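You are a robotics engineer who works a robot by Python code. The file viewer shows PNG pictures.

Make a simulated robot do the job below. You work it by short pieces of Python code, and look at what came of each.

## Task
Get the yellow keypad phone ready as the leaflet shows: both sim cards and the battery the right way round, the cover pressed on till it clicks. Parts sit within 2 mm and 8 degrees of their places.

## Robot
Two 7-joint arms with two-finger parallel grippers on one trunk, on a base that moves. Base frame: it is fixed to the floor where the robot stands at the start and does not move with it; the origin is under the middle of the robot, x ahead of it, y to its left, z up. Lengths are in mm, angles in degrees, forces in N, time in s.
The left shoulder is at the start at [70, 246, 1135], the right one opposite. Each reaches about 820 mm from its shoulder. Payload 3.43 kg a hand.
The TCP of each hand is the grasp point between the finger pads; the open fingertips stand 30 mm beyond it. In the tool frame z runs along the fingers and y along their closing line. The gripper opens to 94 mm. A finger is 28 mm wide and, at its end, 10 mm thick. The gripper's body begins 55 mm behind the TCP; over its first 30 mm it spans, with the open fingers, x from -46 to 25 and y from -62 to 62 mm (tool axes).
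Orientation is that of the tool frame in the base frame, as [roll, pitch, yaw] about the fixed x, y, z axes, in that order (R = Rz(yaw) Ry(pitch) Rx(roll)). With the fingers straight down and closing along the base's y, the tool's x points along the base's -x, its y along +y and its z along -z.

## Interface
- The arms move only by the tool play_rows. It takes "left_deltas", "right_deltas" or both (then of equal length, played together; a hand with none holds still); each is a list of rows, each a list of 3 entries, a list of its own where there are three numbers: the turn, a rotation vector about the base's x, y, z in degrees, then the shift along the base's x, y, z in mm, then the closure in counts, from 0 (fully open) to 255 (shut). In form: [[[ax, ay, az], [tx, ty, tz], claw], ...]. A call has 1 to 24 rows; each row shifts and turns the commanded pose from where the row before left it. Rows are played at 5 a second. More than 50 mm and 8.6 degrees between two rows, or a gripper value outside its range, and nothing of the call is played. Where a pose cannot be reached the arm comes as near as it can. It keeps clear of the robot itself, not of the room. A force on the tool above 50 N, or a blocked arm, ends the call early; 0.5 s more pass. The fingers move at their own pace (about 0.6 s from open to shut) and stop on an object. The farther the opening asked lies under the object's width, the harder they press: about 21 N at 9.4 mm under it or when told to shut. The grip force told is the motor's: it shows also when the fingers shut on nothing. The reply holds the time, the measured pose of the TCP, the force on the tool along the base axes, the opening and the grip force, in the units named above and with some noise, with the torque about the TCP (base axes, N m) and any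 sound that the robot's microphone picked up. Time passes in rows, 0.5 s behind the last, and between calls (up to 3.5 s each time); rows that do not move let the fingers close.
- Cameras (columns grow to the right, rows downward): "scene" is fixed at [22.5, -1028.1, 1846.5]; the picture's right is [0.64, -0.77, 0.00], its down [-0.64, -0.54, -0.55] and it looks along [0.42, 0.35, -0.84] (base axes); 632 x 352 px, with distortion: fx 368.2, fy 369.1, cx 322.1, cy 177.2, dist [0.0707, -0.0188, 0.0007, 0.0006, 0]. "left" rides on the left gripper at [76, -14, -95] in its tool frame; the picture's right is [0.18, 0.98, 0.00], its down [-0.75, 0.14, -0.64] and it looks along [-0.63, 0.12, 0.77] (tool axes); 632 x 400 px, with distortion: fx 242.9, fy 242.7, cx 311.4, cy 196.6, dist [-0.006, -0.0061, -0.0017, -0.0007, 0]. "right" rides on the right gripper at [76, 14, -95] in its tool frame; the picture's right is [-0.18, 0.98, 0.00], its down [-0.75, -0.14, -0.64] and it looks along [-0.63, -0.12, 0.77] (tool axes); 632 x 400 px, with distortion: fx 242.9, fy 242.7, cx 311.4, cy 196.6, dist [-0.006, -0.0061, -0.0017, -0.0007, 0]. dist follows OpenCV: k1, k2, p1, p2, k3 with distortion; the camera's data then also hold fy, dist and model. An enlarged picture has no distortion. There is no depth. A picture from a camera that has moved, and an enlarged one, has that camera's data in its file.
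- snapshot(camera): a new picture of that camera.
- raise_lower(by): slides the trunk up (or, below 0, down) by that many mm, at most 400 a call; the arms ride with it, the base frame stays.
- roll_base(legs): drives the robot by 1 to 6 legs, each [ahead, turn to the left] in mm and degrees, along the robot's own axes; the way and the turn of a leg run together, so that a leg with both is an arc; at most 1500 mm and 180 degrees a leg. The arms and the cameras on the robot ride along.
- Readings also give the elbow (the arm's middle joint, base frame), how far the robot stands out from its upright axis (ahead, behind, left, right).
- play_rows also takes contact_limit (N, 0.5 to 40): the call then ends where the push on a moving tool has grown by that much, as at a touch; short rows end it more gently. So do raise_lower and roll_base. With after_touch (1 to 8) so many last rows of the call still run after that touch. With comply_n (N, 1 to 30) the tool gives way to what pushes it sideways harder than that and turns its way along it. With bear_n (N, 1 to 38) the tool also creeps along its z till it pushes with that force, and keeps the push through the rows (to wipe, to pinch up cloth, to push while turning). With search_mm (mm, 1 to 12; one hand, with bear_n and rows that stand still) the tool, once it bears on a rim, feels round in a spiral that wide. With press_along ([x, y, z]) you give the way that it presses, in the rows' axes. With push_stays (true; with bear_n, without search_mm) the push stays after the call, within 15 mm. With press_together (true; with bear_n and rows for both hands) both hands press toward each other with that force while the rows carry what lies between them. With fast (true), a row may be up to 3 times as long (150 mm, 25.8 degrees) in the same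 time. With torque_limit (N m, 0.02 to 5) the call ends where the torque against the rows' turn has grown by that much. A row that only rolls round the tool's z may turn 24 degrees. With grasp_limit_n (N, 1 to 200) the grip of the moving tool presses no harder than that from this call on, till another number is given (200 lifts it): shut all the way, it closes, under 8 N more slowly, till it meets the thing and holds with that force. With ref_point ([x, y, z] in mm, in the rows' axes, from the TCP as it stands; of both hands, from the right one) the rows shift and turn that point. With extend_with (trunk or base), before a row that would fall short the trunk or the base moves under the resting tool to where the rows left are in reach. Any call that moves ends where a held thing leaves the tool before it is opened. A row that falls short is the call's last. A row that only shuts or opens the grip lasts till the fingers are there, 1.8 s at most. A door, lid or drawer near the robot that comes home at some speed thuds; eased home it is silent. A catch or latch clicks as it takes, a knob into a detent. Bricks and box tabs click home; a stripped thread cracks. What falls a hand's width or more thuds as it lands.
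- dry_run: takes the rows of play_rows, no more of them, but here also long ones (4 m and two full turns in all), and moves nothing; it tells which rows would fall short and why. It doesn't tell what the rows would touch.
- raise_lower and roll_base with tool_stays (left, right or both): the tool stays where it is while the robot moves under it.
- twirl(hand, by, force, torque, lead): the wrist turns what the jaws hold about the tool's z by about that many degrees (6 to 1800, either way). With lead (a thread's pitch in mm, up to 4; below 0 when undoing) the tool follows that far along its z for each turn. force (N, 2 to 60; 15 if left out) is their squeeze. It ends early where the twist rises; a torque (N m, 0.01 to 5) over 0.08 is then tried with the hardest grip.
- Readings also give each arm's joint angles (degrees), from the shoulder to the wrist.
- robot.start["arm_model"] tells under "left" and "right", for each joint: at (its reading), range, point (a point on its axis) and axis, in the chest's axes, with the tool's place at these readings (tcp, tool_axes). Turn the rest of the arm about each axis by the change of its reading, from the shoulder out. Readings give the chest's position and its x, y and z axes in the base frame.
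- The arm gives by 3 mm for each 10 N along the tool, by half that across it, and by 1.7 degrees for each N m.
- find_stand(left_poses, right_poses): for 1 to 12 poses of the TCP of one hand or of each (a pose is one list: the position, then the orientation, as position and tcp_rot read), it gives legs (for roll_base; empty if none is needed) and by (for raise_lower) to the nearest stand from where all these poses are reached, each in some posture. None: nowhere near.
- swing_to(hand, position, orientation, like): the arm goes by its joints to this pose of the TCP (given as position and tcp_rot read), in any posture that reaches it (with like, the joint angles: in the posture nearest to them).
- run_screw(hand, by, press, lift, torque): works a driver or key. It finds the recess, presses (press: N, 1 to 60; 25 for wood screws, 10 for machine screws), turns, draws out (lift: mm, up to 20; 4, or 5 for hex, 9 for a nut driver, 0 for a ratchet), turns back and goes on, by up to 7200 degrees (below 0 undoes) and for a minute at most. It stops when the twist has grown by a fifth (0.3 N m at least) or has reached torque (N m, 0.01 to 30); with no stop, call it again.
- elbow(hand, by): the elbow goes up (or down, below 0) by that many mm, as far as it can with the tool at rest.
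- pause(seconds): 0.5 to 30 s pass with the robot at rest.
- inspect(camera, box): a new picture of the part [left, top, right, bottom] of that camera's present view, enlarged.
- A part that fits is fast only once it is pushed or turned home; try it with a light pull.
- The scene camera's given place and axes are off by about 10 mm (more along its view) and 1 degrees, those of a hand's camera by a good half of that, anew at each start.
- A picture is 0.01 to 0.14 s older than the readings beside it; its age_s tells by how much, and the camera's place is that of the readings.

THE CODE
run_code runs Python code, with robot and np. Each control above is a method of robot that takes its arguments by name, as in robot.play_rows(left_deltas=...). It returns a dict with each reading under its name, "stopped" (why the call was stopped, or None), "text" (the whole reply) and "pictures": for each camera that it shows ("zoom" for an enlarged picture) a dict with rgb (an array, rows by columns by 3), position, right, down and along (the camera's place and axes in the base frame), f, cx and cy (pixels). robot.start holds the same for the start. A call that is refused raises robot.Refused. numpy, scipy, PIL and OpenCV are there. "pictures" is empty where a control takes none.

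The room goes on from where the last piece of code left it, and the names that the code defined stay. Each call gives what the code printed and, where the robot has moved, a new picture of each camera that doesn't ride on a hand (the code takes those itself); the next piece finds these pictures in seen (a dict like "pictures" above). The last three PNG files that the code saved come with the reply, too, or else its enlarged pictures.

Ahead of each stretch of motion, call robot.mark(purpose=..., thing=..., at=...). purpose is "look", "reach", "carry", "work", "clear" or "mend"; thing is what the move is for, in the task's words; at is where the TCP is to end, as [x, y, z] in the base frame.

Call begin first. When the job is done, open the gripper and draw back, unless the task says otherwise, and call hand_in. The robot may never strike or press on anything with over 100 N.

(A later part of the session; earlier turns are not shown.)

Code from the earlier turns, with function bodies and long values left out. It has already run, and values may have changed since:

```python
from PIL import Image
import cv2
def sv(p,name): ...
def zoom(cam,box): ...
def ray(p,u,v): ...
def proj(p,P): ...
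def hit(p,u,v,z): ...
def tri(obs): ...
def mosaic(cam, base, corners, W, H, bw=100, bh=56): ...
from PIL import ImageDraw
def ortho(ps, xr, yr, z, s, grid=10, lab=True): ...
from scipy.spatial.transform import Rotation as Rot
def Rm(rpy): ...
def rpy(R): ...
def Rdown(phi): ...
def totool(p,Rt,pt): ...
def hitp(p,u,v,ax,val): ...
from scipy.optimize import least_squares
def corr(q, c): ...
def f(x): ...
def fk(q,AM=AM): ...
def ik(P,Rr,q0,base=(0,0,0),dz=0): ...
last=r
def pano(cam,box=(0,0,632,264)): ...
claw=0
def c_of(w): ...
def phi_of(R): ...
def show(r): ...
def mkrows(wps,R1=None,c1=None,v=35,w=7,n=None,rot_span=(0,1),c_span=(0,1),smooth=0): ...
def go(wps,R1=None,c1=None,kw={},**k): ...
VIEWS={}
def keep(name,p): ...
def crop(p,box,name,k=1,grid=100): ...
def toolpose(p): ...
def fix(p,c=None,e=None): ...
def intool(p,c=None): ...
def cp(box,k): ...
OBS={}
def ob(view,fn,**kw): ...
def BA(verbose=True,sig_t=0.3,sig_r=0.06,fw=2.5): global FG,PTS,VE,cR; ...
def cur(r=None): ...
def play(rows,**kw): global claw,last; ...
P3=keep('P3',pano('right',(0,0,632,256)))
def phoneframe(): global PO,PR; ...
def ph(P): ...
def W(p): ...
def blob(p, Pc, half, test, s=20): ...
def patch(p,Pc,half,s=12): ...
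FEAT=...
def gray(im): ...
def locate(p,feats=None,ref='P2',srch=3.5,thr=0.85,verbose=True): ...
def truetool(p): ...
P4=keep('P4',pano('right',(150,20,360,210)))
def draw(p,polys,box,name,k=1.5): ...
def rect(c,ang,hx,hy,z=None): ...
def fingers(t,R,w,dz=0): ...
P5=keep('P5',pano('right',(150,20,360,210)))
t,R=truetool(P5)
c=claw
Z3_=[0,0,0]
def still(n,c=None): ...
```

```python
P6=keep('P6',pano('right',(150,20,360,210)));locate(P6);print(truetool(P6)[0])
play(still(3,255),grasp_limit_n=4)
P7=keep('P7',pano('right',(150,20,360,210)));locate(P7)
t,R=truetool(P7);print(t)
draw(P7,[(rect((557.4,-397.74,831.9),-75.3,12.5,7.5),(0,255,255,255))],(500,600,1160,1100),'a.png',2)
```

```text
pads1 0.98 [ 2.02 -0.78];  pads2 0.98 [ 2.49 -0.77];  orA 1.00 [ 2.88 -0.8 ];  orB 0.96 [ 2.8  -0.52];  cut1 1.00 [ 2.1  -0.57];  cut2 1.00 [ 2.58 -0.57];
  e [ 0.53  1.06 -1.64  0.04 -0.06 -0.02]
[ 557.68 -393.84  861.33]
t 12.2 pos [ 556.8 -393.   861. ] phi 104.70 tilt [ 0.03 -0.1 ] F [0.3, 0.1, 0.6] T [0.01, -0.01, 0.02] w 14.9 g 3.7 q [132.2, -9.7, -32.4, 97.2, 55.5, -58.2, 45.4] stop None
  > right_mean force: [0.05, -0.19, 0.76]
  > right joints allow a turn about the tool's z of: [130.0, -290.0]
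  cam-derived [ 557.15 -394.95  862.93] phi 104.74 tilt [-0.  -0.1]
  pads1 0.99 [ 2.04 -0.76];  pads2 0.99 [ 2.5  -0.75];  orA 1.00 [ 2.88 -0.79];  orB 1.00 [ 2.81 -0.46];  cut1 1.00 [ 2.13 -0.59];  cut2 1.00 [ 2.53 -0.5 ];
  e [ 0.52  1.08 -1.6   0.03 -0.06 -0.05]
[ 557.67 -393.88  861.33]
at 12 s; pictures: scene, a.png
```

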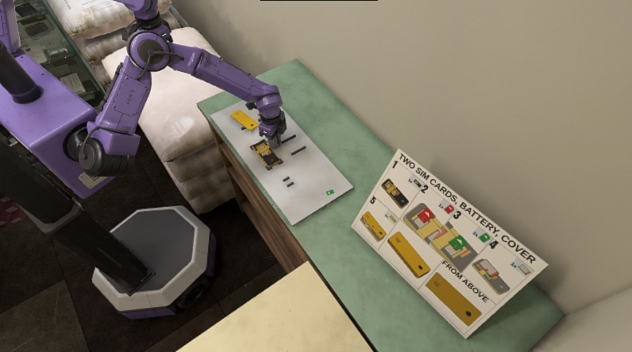

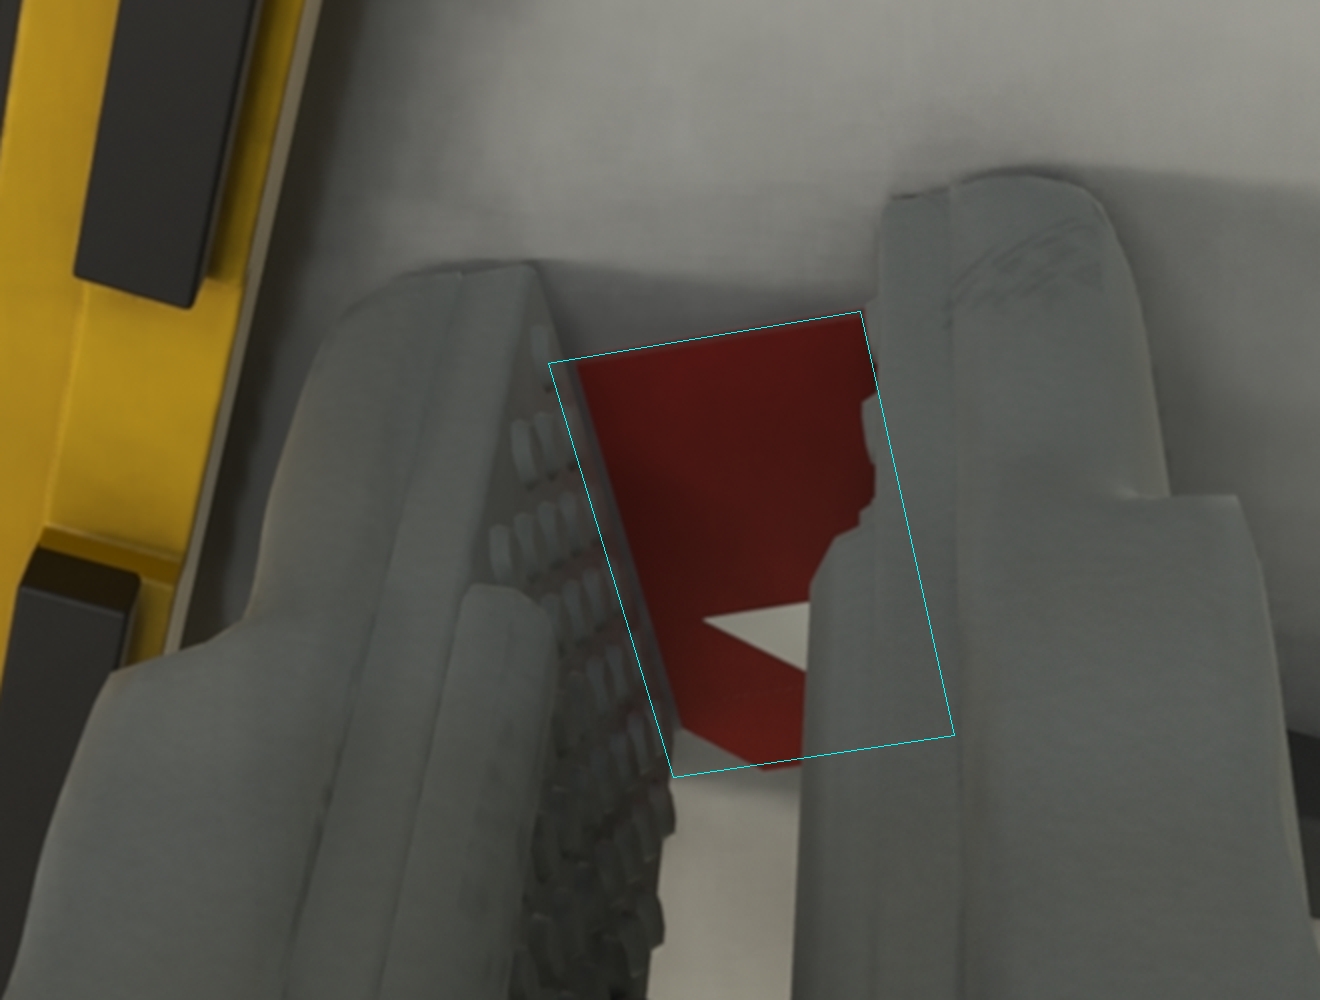

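```python
def locate(p,feats=None,ref='P2',srch=4.5,thr=0.9,verbose=True,pre=None):
    q=fix(p,e=pre);qr=fix(VIEWS[ref],e=VE[ref]);obs=[];s=12
    for n in(feats or FEAT):
        Pc,h=FEAT[n];T=patch(qr,Pc,h,s).astype(np.float32);I=patch(q,Pc,(h[0]+srch,h[1]+srch),s).astype(np.float32)
        if n.startswith('or'): T=T[...,0].copy();I=I[...,0].copy()
        else: T=gray(T);I=gray(I)
        M=cv2.matchTemplate(I,T,cv2.TM_CCOEFF_NORMED);j,i=np.unravel_index(M.argmax(),M.shape)
        if M.max()<thr or i in(0,M.shape[1]-1) or j in(0,M.shape[0]-1): continue
        di=(M[j,i-1]-M[j,i+1])/(2*(M[j,i-1]-2*M[j,i]+M[j,i+1]));dj=(M[j-1,i]-M[j+1,i])/(2*(M[j-1,i]-2*M[j,i]+M[j+1,i]))
        d=np.array([(i+di)/s-srch,(j+dj)/s-srch,0]);obs.append((W(Pc),proj(q,W(np.array(Pc)+d))));p.setdefault('feat',{})[n]=obs[-1][1]
        if verbose: print(' ',n,'%.2f'%M.max(),d[:2],end=';')
    def res(e): return np.concatenate([(proj(fix(p,e=e),X)-uv)/0.6 for X,uv in obs]+[e[:3]/0.8,e[3:]/0.08])
    s_=least_squares(res,np.zeros(6));e=s_.x
    if verbose: print('\n  e',e,'res',s_.fun[:-6]*0.6)
    p['e']=e;return e
CMD=[np.array([557.67,-393.88,861.1]),Rdown(104.7)]
def meas(r=None):
    r=r or last;return np.array(r['right_position'],float),Rm(r['right_tcp_rot'])
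def cur(r=None):
    return meas(r) if r is not None else (CMD[0].copy(),CMD[1].copy())
def play(rows,**kw):
    global last,claw
    for i in range(0,len(rows),24):
        rr=rows[i:i+24];last=robot.play_rows(right_deltas=rr,**kw);claw=rr[-1][2]
        for a_,t_,c_ in rr: CMD[0]=CMD[0]+t_;CMD[1]=Rot.from_rotvec(a_,degrees=True).as_matrix()@CMD[1]
        if last['stopped']: CMD[:]=meas();break
    show(last);print('  cmd',CMD[0],'phi %.2f'%phi_of(CMD[1]),'tilt',np.degrees(CMD[1][:2,2]));return last
def rot(ax,deg): return Rot.from_rotvec(np.array(ax)/np.linalg.norm(ax)*deg,degrees=True).as_matrix()
angP=phi_of(PR)
R1=rot(PR[:,1],10)@Rdown(angP-90)
print('tool y in phone frame',R1[:,1]@PR)
cardT=np.array([-4.6,0,29.4])
tgt=W((-14,0,7))-R1@cardT;print(tgt)
robot.mark(purpose='carry',thing='red sim card',at=[float(x) for x in W((-15,0,-1))-R1@cardT])
p0=CMD[0]
rows=mkrows([p0+[0,0,26],tgt+[0,0,6],tgt],R1,v=12,rot_span=(0.27,0.97),smooth=2,n=18)
print(robot.dry_run(right_deltas=rows)['text']);print(np.cumsum([r_[1] for r_ in rows],0)[:8],max(np.linalg.norm(r_[0]) for r_ in rows))
```

```text
tool y in phone frame [-0.98  0.    0.17]
[ 507.25 -371.46  879.95]
every row is in reach
[[  0.     0.     0.75]
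 [  0.     0.     3.02]
 [  0.     0.     6.79]
 [  0.     0.    11.95]
 [ -1.19   0.53  17.05]
 [ -3.89   1.73  21.42]
 [ -8.42   3.74  23.65]
 [-13.25   5.89  24.73]] 6.076182371875715
at 12 s; pictures: scene
```

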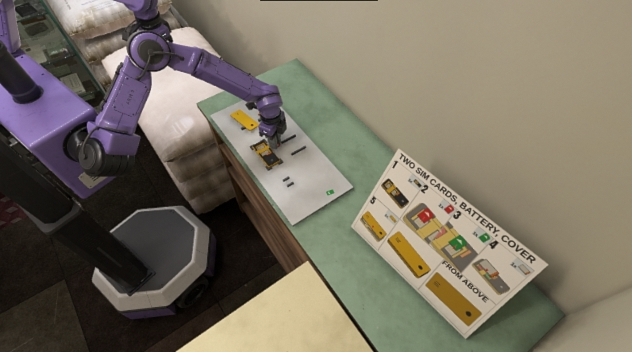

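```python
play(rows)
P8=keep('P8',pano('right',(100,60,400,230)));locate(P8)
t,R=truetool(P8);print(t,phi_of(R),np.degrees(R[:2,2]))
crop(P8,(0,0,1800,1020),'a.png',0.85)
crop(P8,(850,250,1450,850),'b.png',2.2,50)
```

```text
t 16.2 pos [ 505.7 -368.1  880.7] phi 165.40 tilt [2.65 9.39] F [-0.4, 0.6, -0.6] T [-0.02, 0.04, -0.01] w 14.9 g 3.0 q [148.1, 2.2, -24.5, 111.0, 43.9, -51.3, -17.0] stop None
  > right joints allow a turn about the tool's z of: [200.0, -230.0]
  cmd [ 507.25 -371.46  879.95] phi 165.20 tilt [2.54 9.62]
  lens 0.98 [ 1.28 -0.64];  orA 1.00 [ 1.26 -0.7 ];
  e [ 1.    1.02 -0.03  0.01 -0.01 -0.01] res [-0.05 -0.17  0.13  0.18]
[ 505.91 -369.74  879.86] 165.1866571370445 [2.64 9.37]
at 16 s; pictures: scene, a.png, b.png
```

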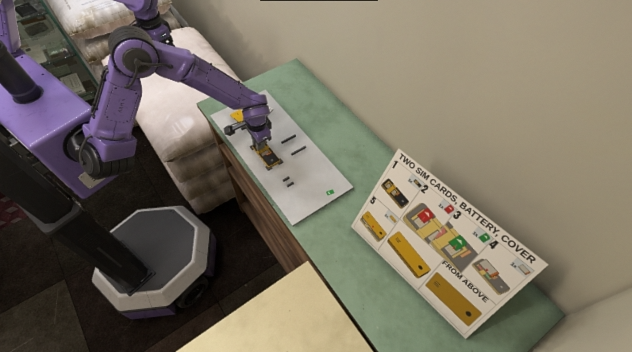

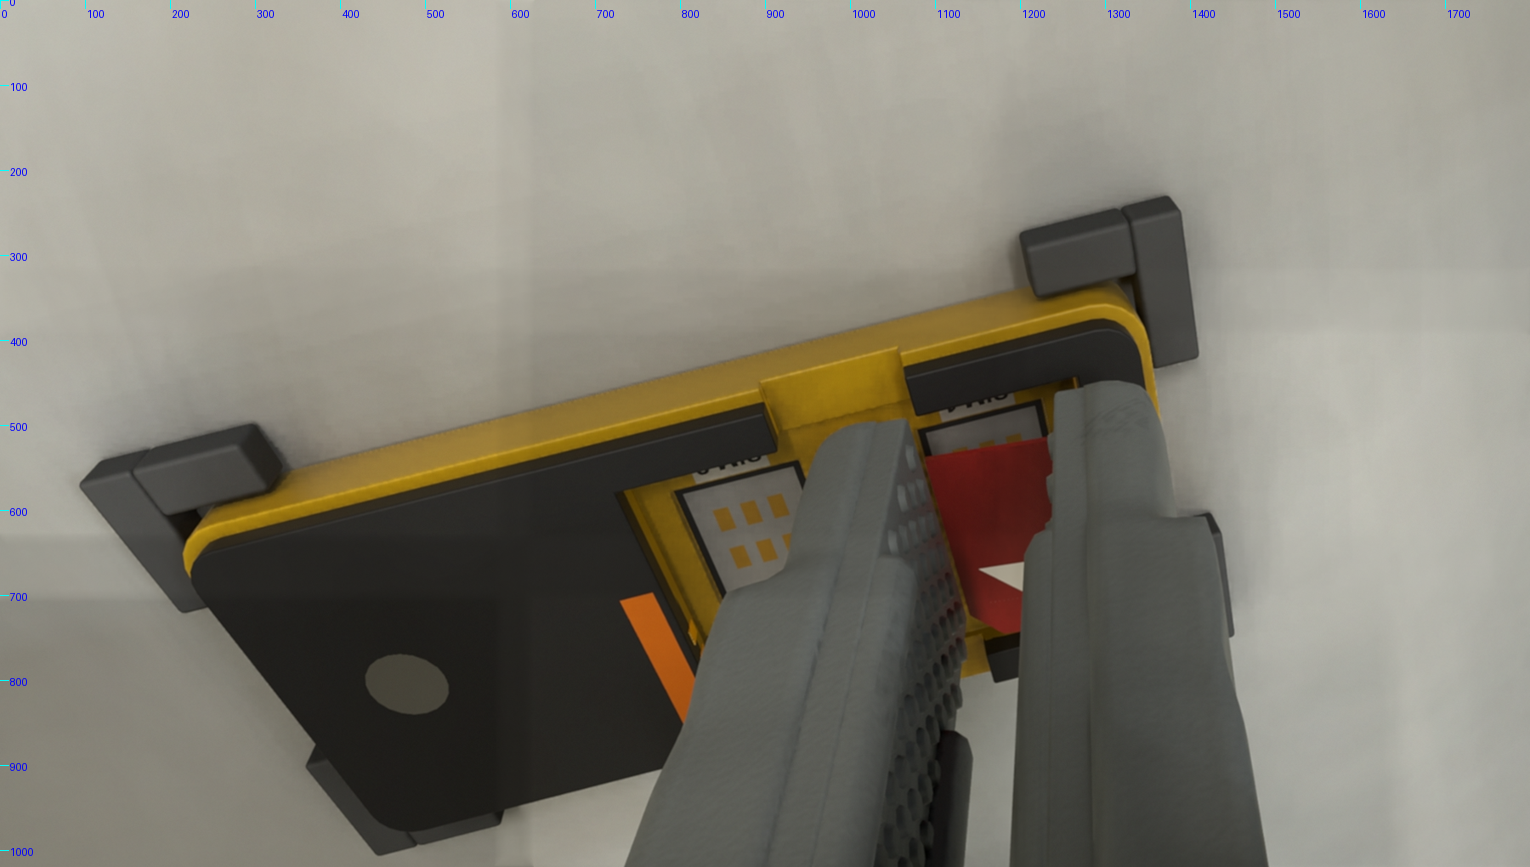

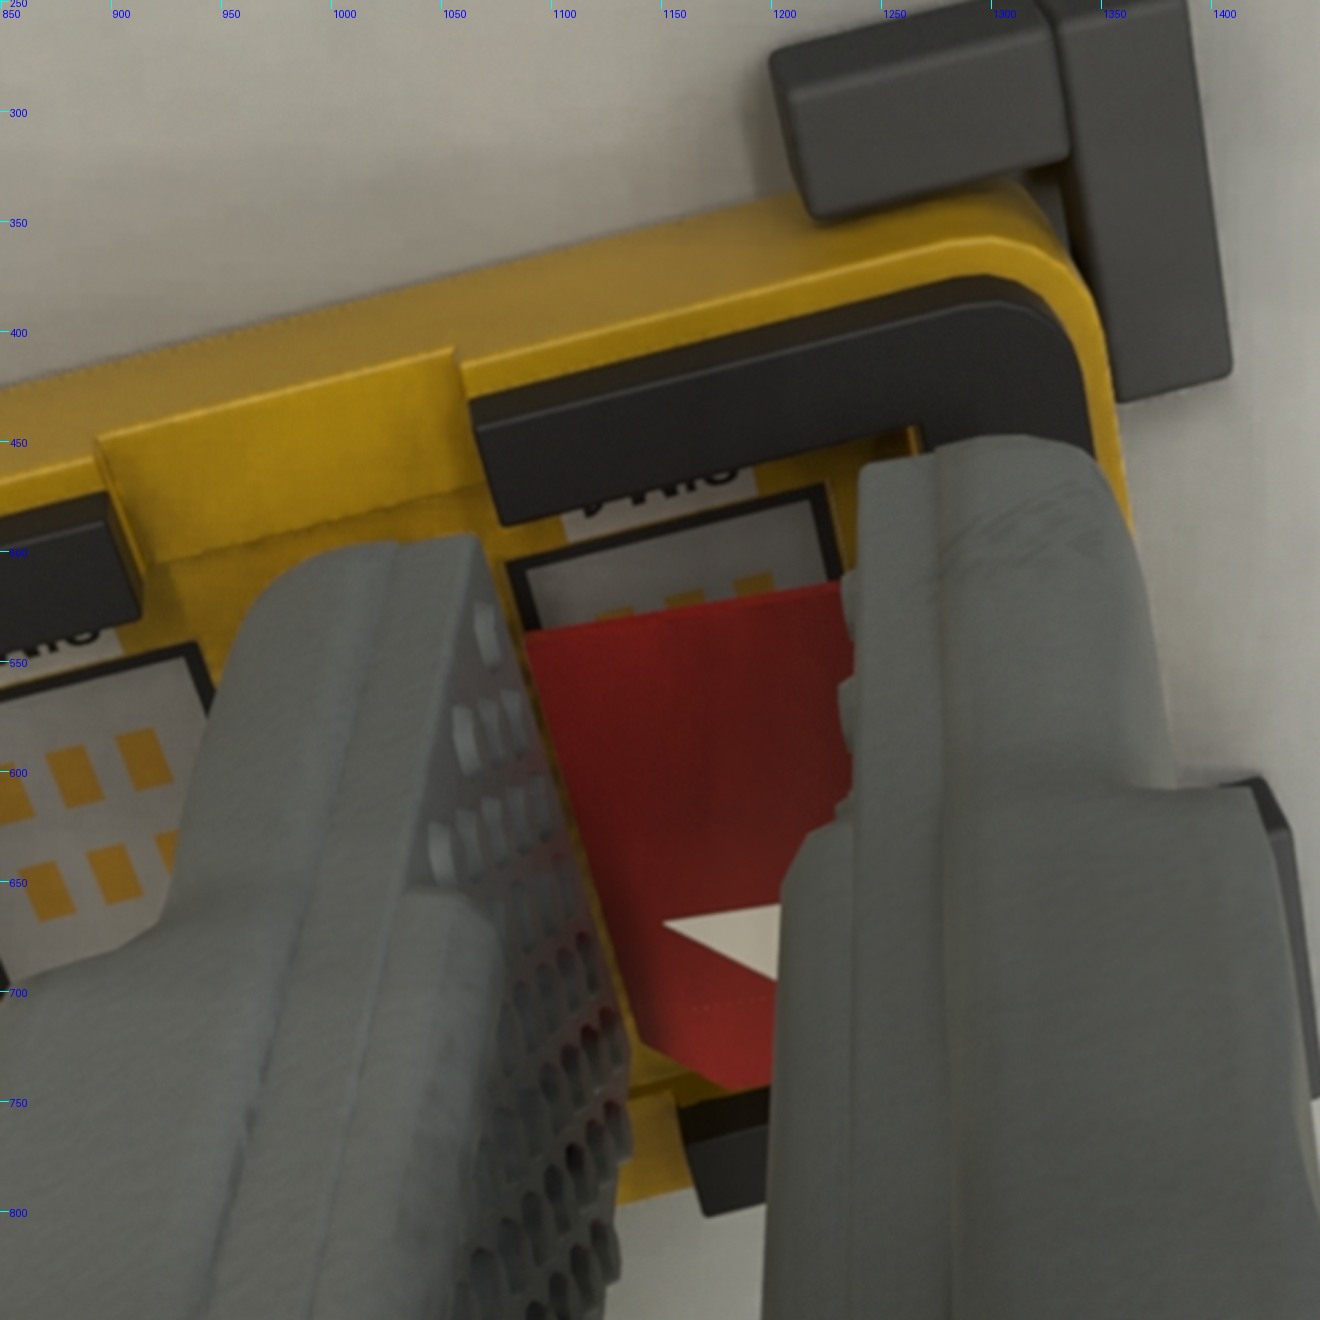

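```python
from scipy.ndimage import map_coordinates,gaussian_filter1d
GRAY=np.array([1,1,1.]);YEL=np.array([1,.8,0]);ORG=np.array([1,.4,0])
def polysegs(P,col,trim=0.5,skip=()):
    # P counter-clockwise seen from above; col = inside minus outside colour
    out=[]
    for i in range(len(P)):
        if i in skip: continue
        a_,b_=np.array(P[i],float),np.array(P[(i+1)%len(P)],float);L_=np.linalg.norm(b_-a_);d=(b_-a_)/L_
        for s_ in np.linspace(trim,L_-trim,max(1,int(L_/0.8))): out.append((a_+d*s_,np.cross([0,0,1],d),np.array(col,float)/np.linalg.norm(col)))
    return out
def slotpoly(cx,z=-7.27): return [(cx-6.87,-11.66,z),(cx+6.87,-11.66,z),(cx+6.87,7.98,z),(cx+3.11,11.84,z),(cx-6.87,11.84,z)]
E_S1=polysegs(slotpoly(-14.95),GRAY);E_S2=polysegs(slotpoly(15.05),GRAY)
E_OR=polysegs([(28,-3.94,.15),(32.1,-3.94,.15),(32.1,16.13,.15),(28,16.13,.15)],ORG)
E_LE=[(np.array([60.04+5*np.cos(a_),0.02+5*np.sin(a_),.1]),-np.array([np.cos(a_),np.sin(a_),0]),GRAY/3**.5) for a_ in np.linspace(0,2*np.pi,30,endpoint=False)]
def toolmask(p,w,extra=[]):
    q=intool(p);m=np.zeros(p['rgb'].shape[:2],np.uint8);hs=list(extra)
    for sy in(1,-1):
        hs.append([(x,sy*(w/2+y),z) for x in(-14.7,14.7) for y in(-.2,11.7) for z in(0,30.4)])
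        hs.append([(x,sy*(w/2+y),z) for x in(-16.5,16.5) for y in(-1.2,16.5) for z in(-60,8)])
        hs.append([(x,sy*(w/2+y),z) for x in(-16,16) for y in(-1.2,4) for z in(-60,13)])
    for h in hs: cv2.fillConvexPoly(m,cv2.convexHull(proj(q,np.array(h,float)).astype(np.int32)),1)
    return m
def findedges(p,q,X,N,C,rad,mask=None,thr=5):
    uv=proj(q,X);T_=np.cross(N,[0,0,1]) if N.shape[1]==3 else None
    tn=proj(q,X+T_*0.1)-uv;tn/=np.linalg.norm(tn,axis=1,keepdims=True);n=np.stack([-tn[:,1],tn[:,0]],1)
    n*=np.sign(((proj(q,X+N*0.1)-uv)*n).sum(1))[:,None]
    s=np.arange(-rad,rad+.01,0.25);pr=0
    for o in(-2,-1,0,1,2):
        pts=uv[:,None]+s[None,:,None]*n[:,None]+o*tn[:,None]
        im=cv2.remap(p['rgb'],pts[...,0].astype(np.float32),pts[...,1].astype(np.float32),cv2.INTER_CUBIC).astype(float);pr=pr+(im*C[:,None]).sum(-1)/5
    g=gaussian_filter1d(pr,4,axis=1,order=1,mode='nearest')*4;j=g.argmax(1);mx=g.max(1)
    ok=(mx>thr)&(j>2)&(j<len(s)-3);m=uv+s[j][:,None]*n
    h,w=p['rgb'].shape[:2];ok&=(m[:,0]>8)&(m[:,0]<w-8)&(m[:,1]>8)&(m[:,1]<h-8)
    if mask is not None: ok&=mask[np.clip(uv[:,1].astype(int),0,h-1),np.clip(uv[:,0].astype(int),0,w-1)]==0
    return ok,m,n
def arr(E): return [np.array([e_[k] for e_ in E]) for k in range(3)]
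def track(p,E,extra=[],rads=(8,4,3),thr=4):
    X,N,C=arr(E);X=W(X);N=N@PR.T;e=p.get('e',np.zeros(6));mask=toolmask(p,p['w'],extra)
    for rad in rads:
        ok,m,n=findedges(p,fix(p,e=e),X,N,C,rad,mask,thr)
        res=lambda e:np.r_[((proj(fix(p,e=e),X[ok])-m[ok])*n[ok]).sum(1)/1.0,e[:3]/0.8,e[3:]/0.06]
        s_=least_squares(res,e,loss='soft_l1',f_scale=0.7);e=s_.x
    p['e']=e;p['edge']=(X[ok],m[ok],n[ok]);print('  track n',ok.sum(),'med res %.2f'%np.median(np.abs(s_.fun[:-6])),'e',e);return e
def boxpts(c,h): return [np.array(c)+np.array(h)*[a_,b_,c_] for a_ in(-1,1) for b_ in(-1,1) for c_ in(-1,1)]
cardbox=[boxpts(cardT,(13.3,8.2,.6))]
track(P8,E_S1+E_S2+E_OR+E_LE,cardbox);t,R=truetool(P8);print(t,phi_of(R),np.degrees(R[:2,2]))
for P_ in(P5,P6,P7): track(P_,E_S1+E_S2+E_OR+E_LE);print(truetool(P_)[0])
# card model: x toward triangle, cut corner at (+x,-y)
def cardpoly(z=0): return [(-12.5,-7.5,z),(9.05,-7.5,z),(12.5,-4.0,z),(12.5,7.5,z),(-12.5,7.5,z)]
q=fix(P3,e=VE['P3']);Rc=rot([0,0,1],-75.3)
for n_ in('rt1','rt2','rt3','r1','r2','r4','r5'): print(n_,(hit(q,*OBS[n_]['P3'],831.9)-[557.4,-397.74,831.9])@Rc)
g_=cp((850,250),2.2);qt=intool(P8)
for z_ in(29.2,28.7):
    print(z_,[hitp(qt,*g_(*uv),2,z_) for uv in[(524,641),(640,1042),(735,1091),(662,922),(838,589),(524,633)]])
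crop(P8,(1040,480,1260,780),'a.png',4.5,50)
```

```text
track n 91 med res 0.28 e [ 1.04  1.19  0.01 -0.19  0.    0.02]
[ 505.95 -369.57  879.9 ] 165.21282304419842 [2.62 9.17]
  track n 222 med res 0.25 e [ 1.35 -0.63 -0.11  0.02  0.11 -0.05]
[ 557.52 -393.72  863.28]
  track n 222 med res 0.25 e [ 0.5   0.98 -1.87  0.08  0.05  0.  ]
[ 557.66 -393.92  861.1 ]
  track n 230 med res 0.26 e [ 0.51  1.02 -1.85  0.09  0.06  0.  ]
[ 557.67 -393.93  861.08]
rt1 [ 2.76 -5.17  0.  ]
rt2 [7.77 0.45 0.  ]
rt3 [2.74 6.   0.  ]
r1 [-12.52  -7.49   0.  ]
r2 [-12.49   7.48   0.  ]
r4 [12.6  -4.08  0.  ]
r5 [ 9.04 -7.59  0.  ]
29.2 [array([ 8.79, -7.42, 29.2 ]), array([-12.83,  -7.51,  29.2 ]), array([-16.48,  -3.74,  29.2 ]), array([-6.39, -4.93, 29.2 ]), array([ 8.77,  6.28, 29.2 ]), array([ 9.16, -7.32, 29.2 ])]
28.7 [array([ 9.05, -7.3 , 28.7 ]), array([-12.47,  -7.4 ,  28.7 ]), array([-16.11,  -3.64,  28.7 ]), array([-6.07, -4.83, 28.7 ]), array([ 9.03,  6.34, 28.7 ]), array([ 9.43, -7.2 , 28.7 ])]
at 16 s; pictures: a.png
```

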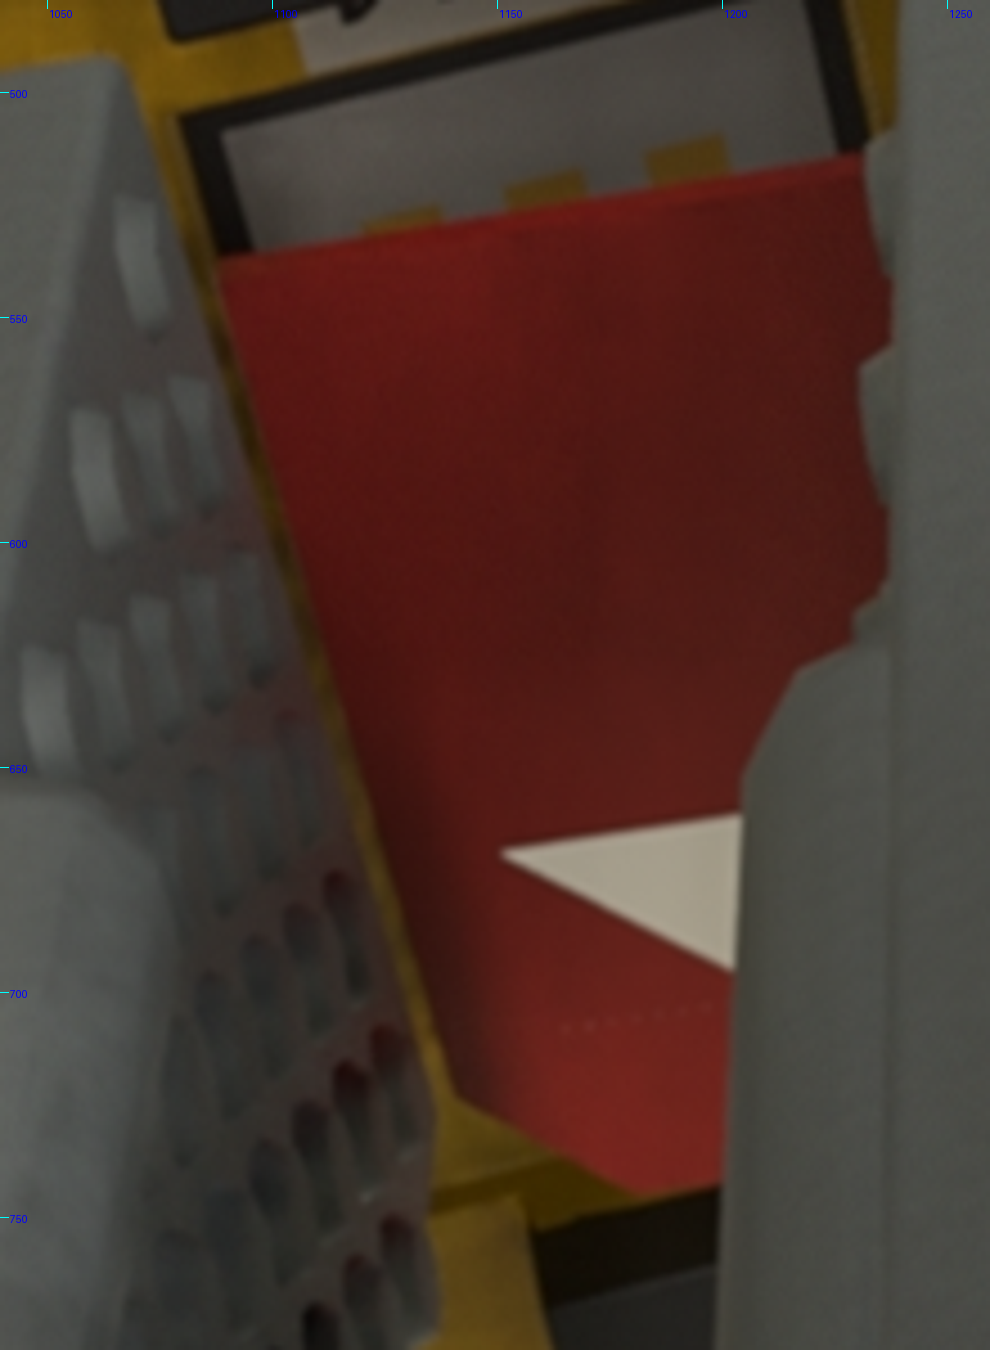

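```python
cardT=np.array([-3.7,0.05,29.5])
def cardph(p):
    t,R=truetool(p);c_=ph(t+R@cardT);Rp=PR.T@R
    print('  held part in phone frame',c_,'yaw %.2f'%phi_of(Rp),'x-slope %.2f y-slope %.2f'%tuple(np.degrees(np.arcsin(Rp[2,:2]))));return c_
c0=cardph(P8)
def dW(d): return np.array(d,float)@PR.T
def rel(wps_ph,c0,**k): return go([CMD[0]+dW(np.array(x)-c0) for x in wps_ph],**k)
rel([(-14.4,0.1,3.5),(-14.85,0.1,-0.2)],c0,n=5,kw=dict(contact_limit=2.5))
P9=keep('P9',pano('right',(130,90,360,220)));locate(P9,['lens','orA']);track(P9,E_S1+E_S2+E_OR+E_LE,cardbox);c0=cardph(P9)
def pk(cx,z=-6.1): return W(rect((cx,0.05,z),0,8,13))
draw(P9,[(pk(-15),(0,255,255,255)),(W(rect((c0[0],c0[1],-6.1),0,7.5,12.5)),(0,255,0,255)),(W(rect((0,0,0),0,27,17.53)),(255,0,255,255))],(650,150,1300,700),'a.png',2)
```

```text
held part in phone frame [-15.35  -2.53   6.83] yaw -89.99 x-slope -0.20 y-slope 9.58
t 17.6 pos [ 508.8 -371.9  873.8] phi 165.20 tilt [2.66 9.28] F [0.1, -0.6, 2.0] T [0.01, -0.02, 0.01] w 14.9 g 3.3 q [146.8, 3.0, -24.3, 110.2, 43.7, -50.6, -17.6] stop None
  > right joints allow a turn about the tool's z of: [200.0, -230.0]
  cmd [ 509.66 -372.62  872.92] phi 165.20 tilt [2.54 9.62]
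  lens 0.97 [1.31 0.4 ];  orA 1.00 [1.28 0.37];
  e [ 0.06  1.22 -0.19  0.01 -0.   -0.01] res [-0.11 -0.06  0.17  0.03]
  track n 75 med res 0.27 e [-0.01  1.53  0.01 -0.29  0.01  0.01]
  held part in phone frame [-13.29   0.1   -0.32] yaw -90.01 x-slope -0.12 y-slope 9.49
at 18 s; pictures: scene, a.png
```

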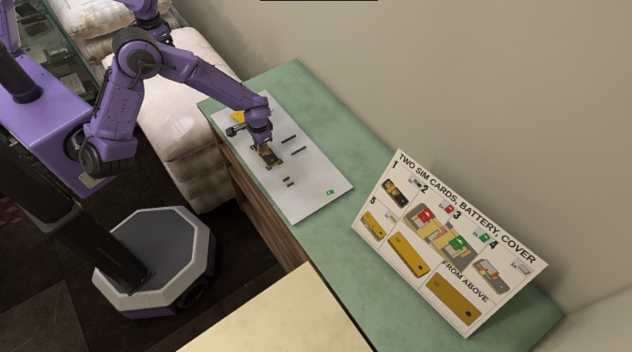

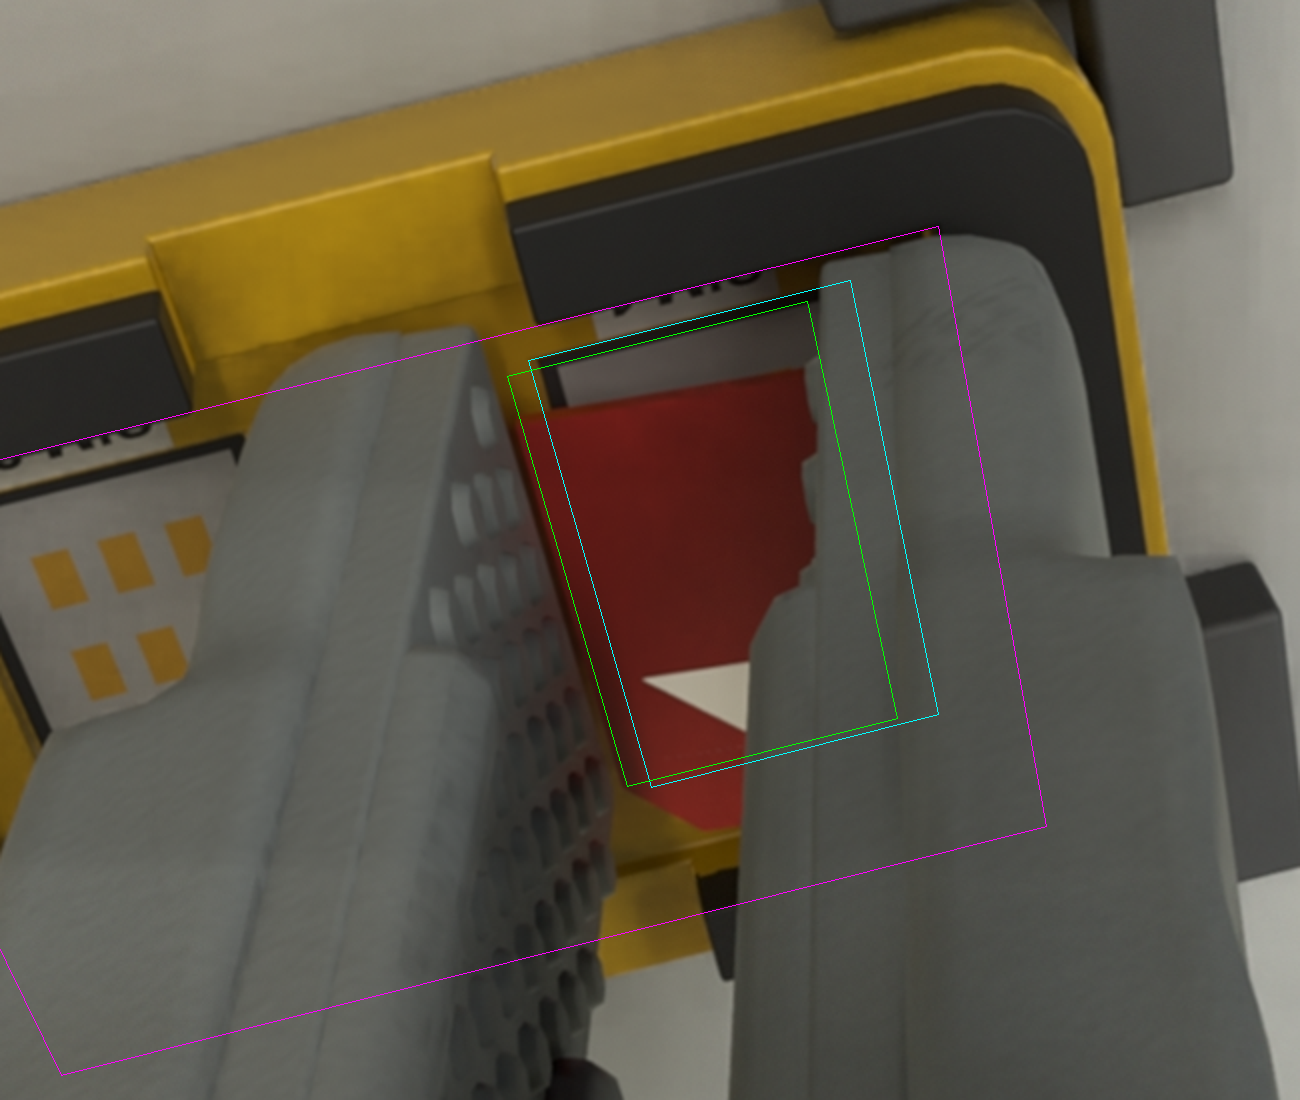

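```python
def nudge(dph,n=1,wait=4,rv=(0,0,0),**kw):
    d=dW(dph)/n;return play([[[float(x)/n for x in rv],[float(x) for x in d],claw] for _ in range(n)]+still(wait),**kw)
nudge((-1.55,0.05,0.1),2)
P10=keep('P10',pano('right',(130,90,360,220)));locate(P10,['lens','orA']);track(P10,E_S1+E_S2+E_OR+E_LE,cardbox);c0=cardph(P10)
draw(P10,[(pk(-15),(0,255,255,255)),(W(rect((c0[0],c0[1],-6.1),0,7.5,12.5)),(0,255,0,255)),(W(rect((0,0,0),0,27,17.53)),(255,0,255,255))],(800,220,1200,620),'a.png',3)
```

```text
t 18.9 pos [ 510.  -369.2  873.7] phi 165.20 tilt [2.66 9.28] F [0.7, 0.3, 0.3] T [-0.01, 0.03, 0.01] w 14.9 g 3.4 q [146.9, 2.8, -24.1, 110.2, 43.8, -50.6, -17.2] stop None
  > right_mean force: [0.36, 0.02, 0.13]
  > right joints allow a turn about the tool's z of: [200.0, -230.0]
  cmd [ 510.11 -371.14  873.02] phi 165.20 tilt [2.54 9.62]
  lens 0.97 [ 0.94 -0.55];  orA 1.00 [ 0.66 -0.66];
  e [ 1.17  0.07 -0.81  0.03 -0.01 -0.01] res [ 0.19 -0.4  -0.17  0.41]
  track n 98 med res 0.25 e [ 1.26  0.15 -0.81 -0.15  0.   -0.  ]
  held part in phone frame [-15.7    0.84   0.14] yaw -89.93 x-slope -0.14 y-slope 9.46
at 19 s; pictures: scene, a.png
```

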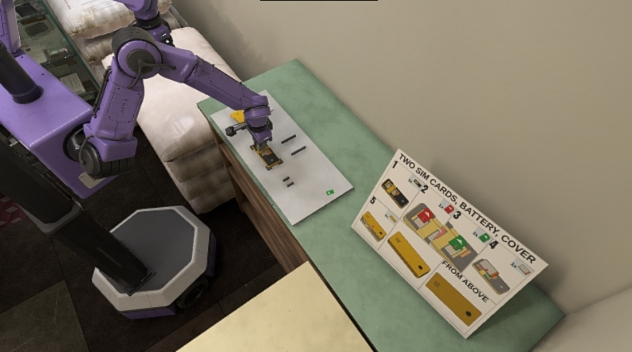

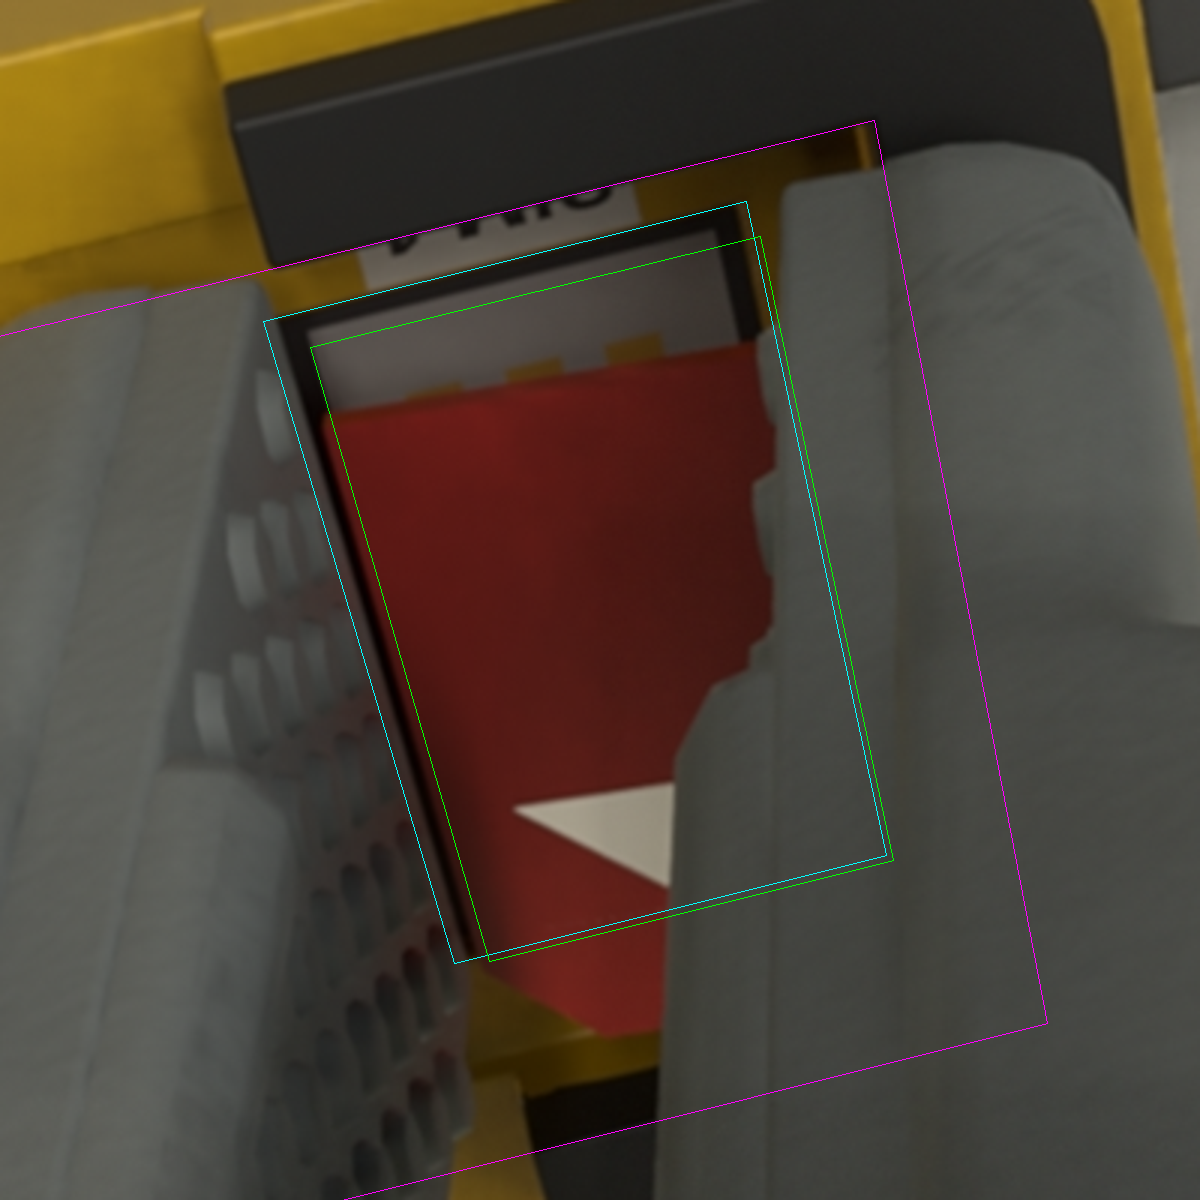

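```python
nudge((0.72,-0.68,-0.1),1)
def chk(name,cx,E,feats=['lens','orA'],box=(130,90,360,220),dbox=(800,220,1200,620)):
    p=keep(name,pano('right',box));locate(p,feats,verbose=False);track(p,E,cardbox);c0=cardph(p);print('  true-cmd (phone axes)',(truetool(p)[0]-CMD[0])@PR)
    draw(p,[(pk(cx),(0,255,255,255)),(W(rect((c0[0],c0[1],-6.1),0,7.5,12.5)),(0,255,0,255)),(W(rect((0,0,0),0,27,17.53)),(255,0,255,255))],dbox,'a.png',3);return c0
for P_ in(P8,P9,P10): print(truetool(P_)[0])
c0=chk('P11',-15,E_S1+E_S2+E_OR+E_LE)
```

```text
t 20.0 pos [ 508.6 -371.3  874.3] phi 165.20 tilt [2.56 9.31] F [0.3, -0.2, 0.4] T [0.03, 0.06, 0.03] w 14.9 g 3.5 q [146.8, 2.9, -24.2, 110.3, 43.7, -50.5, -17.4] stop None
  > right_mean force: [0.11, 0.02, 0.57]
  > right joints allow a turn about the tool's z of: [200.0, -230.0]
  cmd [ 509.27 -371.66  872.92] phi 165.20 tilt [2.54 9.62]
[ 505.95 -369.57  879.9 ]
[ 508.02 -372.2   872.76]
[ 509.35 -370.05  873.21]
  track n 86 med res 0.27 e [ 0.06  0.22  0.64 -0.27  0.01  0.01]
  held part in phone frame [-14.83   0.25  -0.55] yaw -89.95 x-slope -0.14 y-slope 9.50
  true-cmd (phone axes) [-0.69 -0.92 -0.39]
at 20 s; pictures: scene, a.png
```

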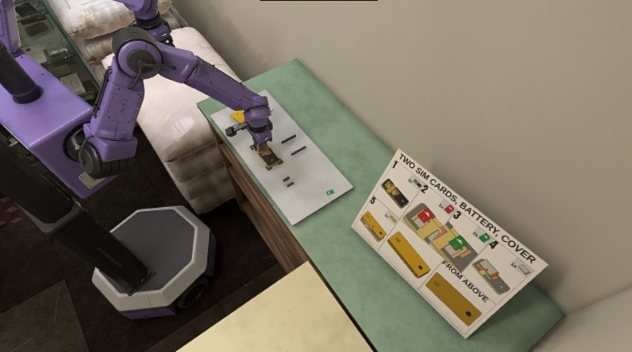

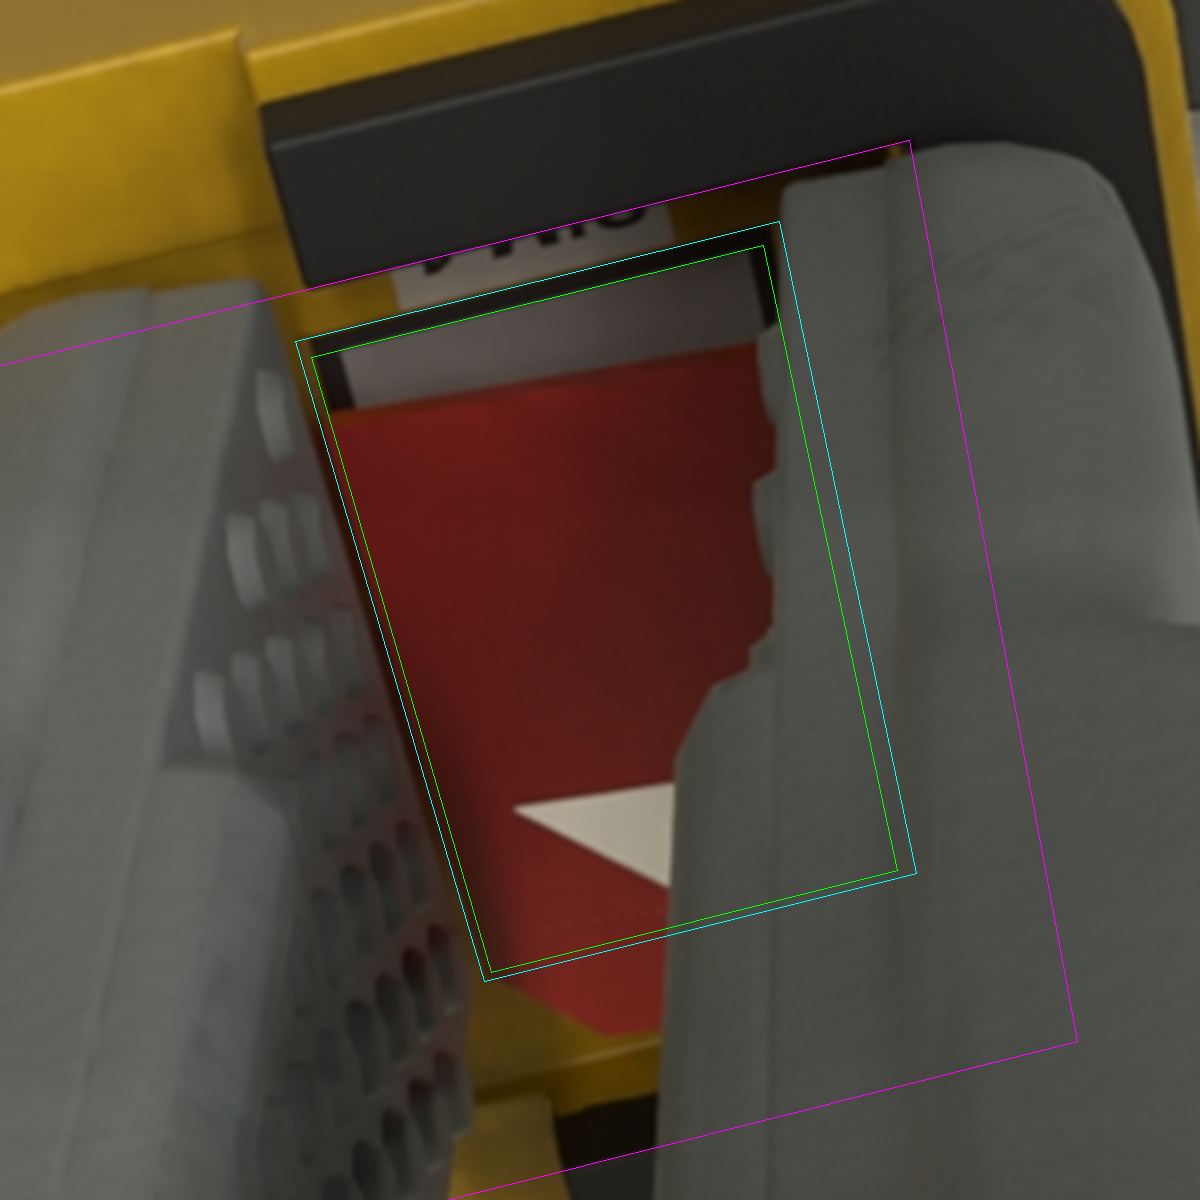

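```python
robot.mark(purpose='clear',thing='red sim card',at=[float(x) for x in CMD[0]])
play(still(2,c_of(18.5)))
p=keep('P12',pano('right',(130,90,360,220)));locate(p,['lens','orA'],verbose=False);track(p,E_S2+E_OR+E_LE,cardbox);cardph(p)
draw(p,[(pk(-15),(0,255,255,160))],(800,220,1200,620),'a.png',3)
```

```text
t 20.6 pos [ 508.6 -371.4  874. ] phi 165.20 tilt [2.59 9.4 ] F [0.0, 0.2, -0.7] T [0.03, 0.02, -0.02] w 18.7 g 0.0 q [146.8, 2.9, -24.2, 110.2, 43.7, -50.5, -17.4] stop None
  > right_mean force: [-0.02, 0.13, 0.39]
  > right joints allow a turn about the tool's z of: [200.0, -230.0]
  cmd [ 509.27 -371.66  872.92] phi 165.20 tilt [2.54 9.62]
  track n 54 med res 0.40 e [-0.14  0.34  1.03 -0.21  0.01  0.05]
  held part in phone frame [-14.89   0.08  -0.39] yaw -89.91 x-slope -0.09 y-slope 9.56
at 21 s; pictures: scene, a.png
```

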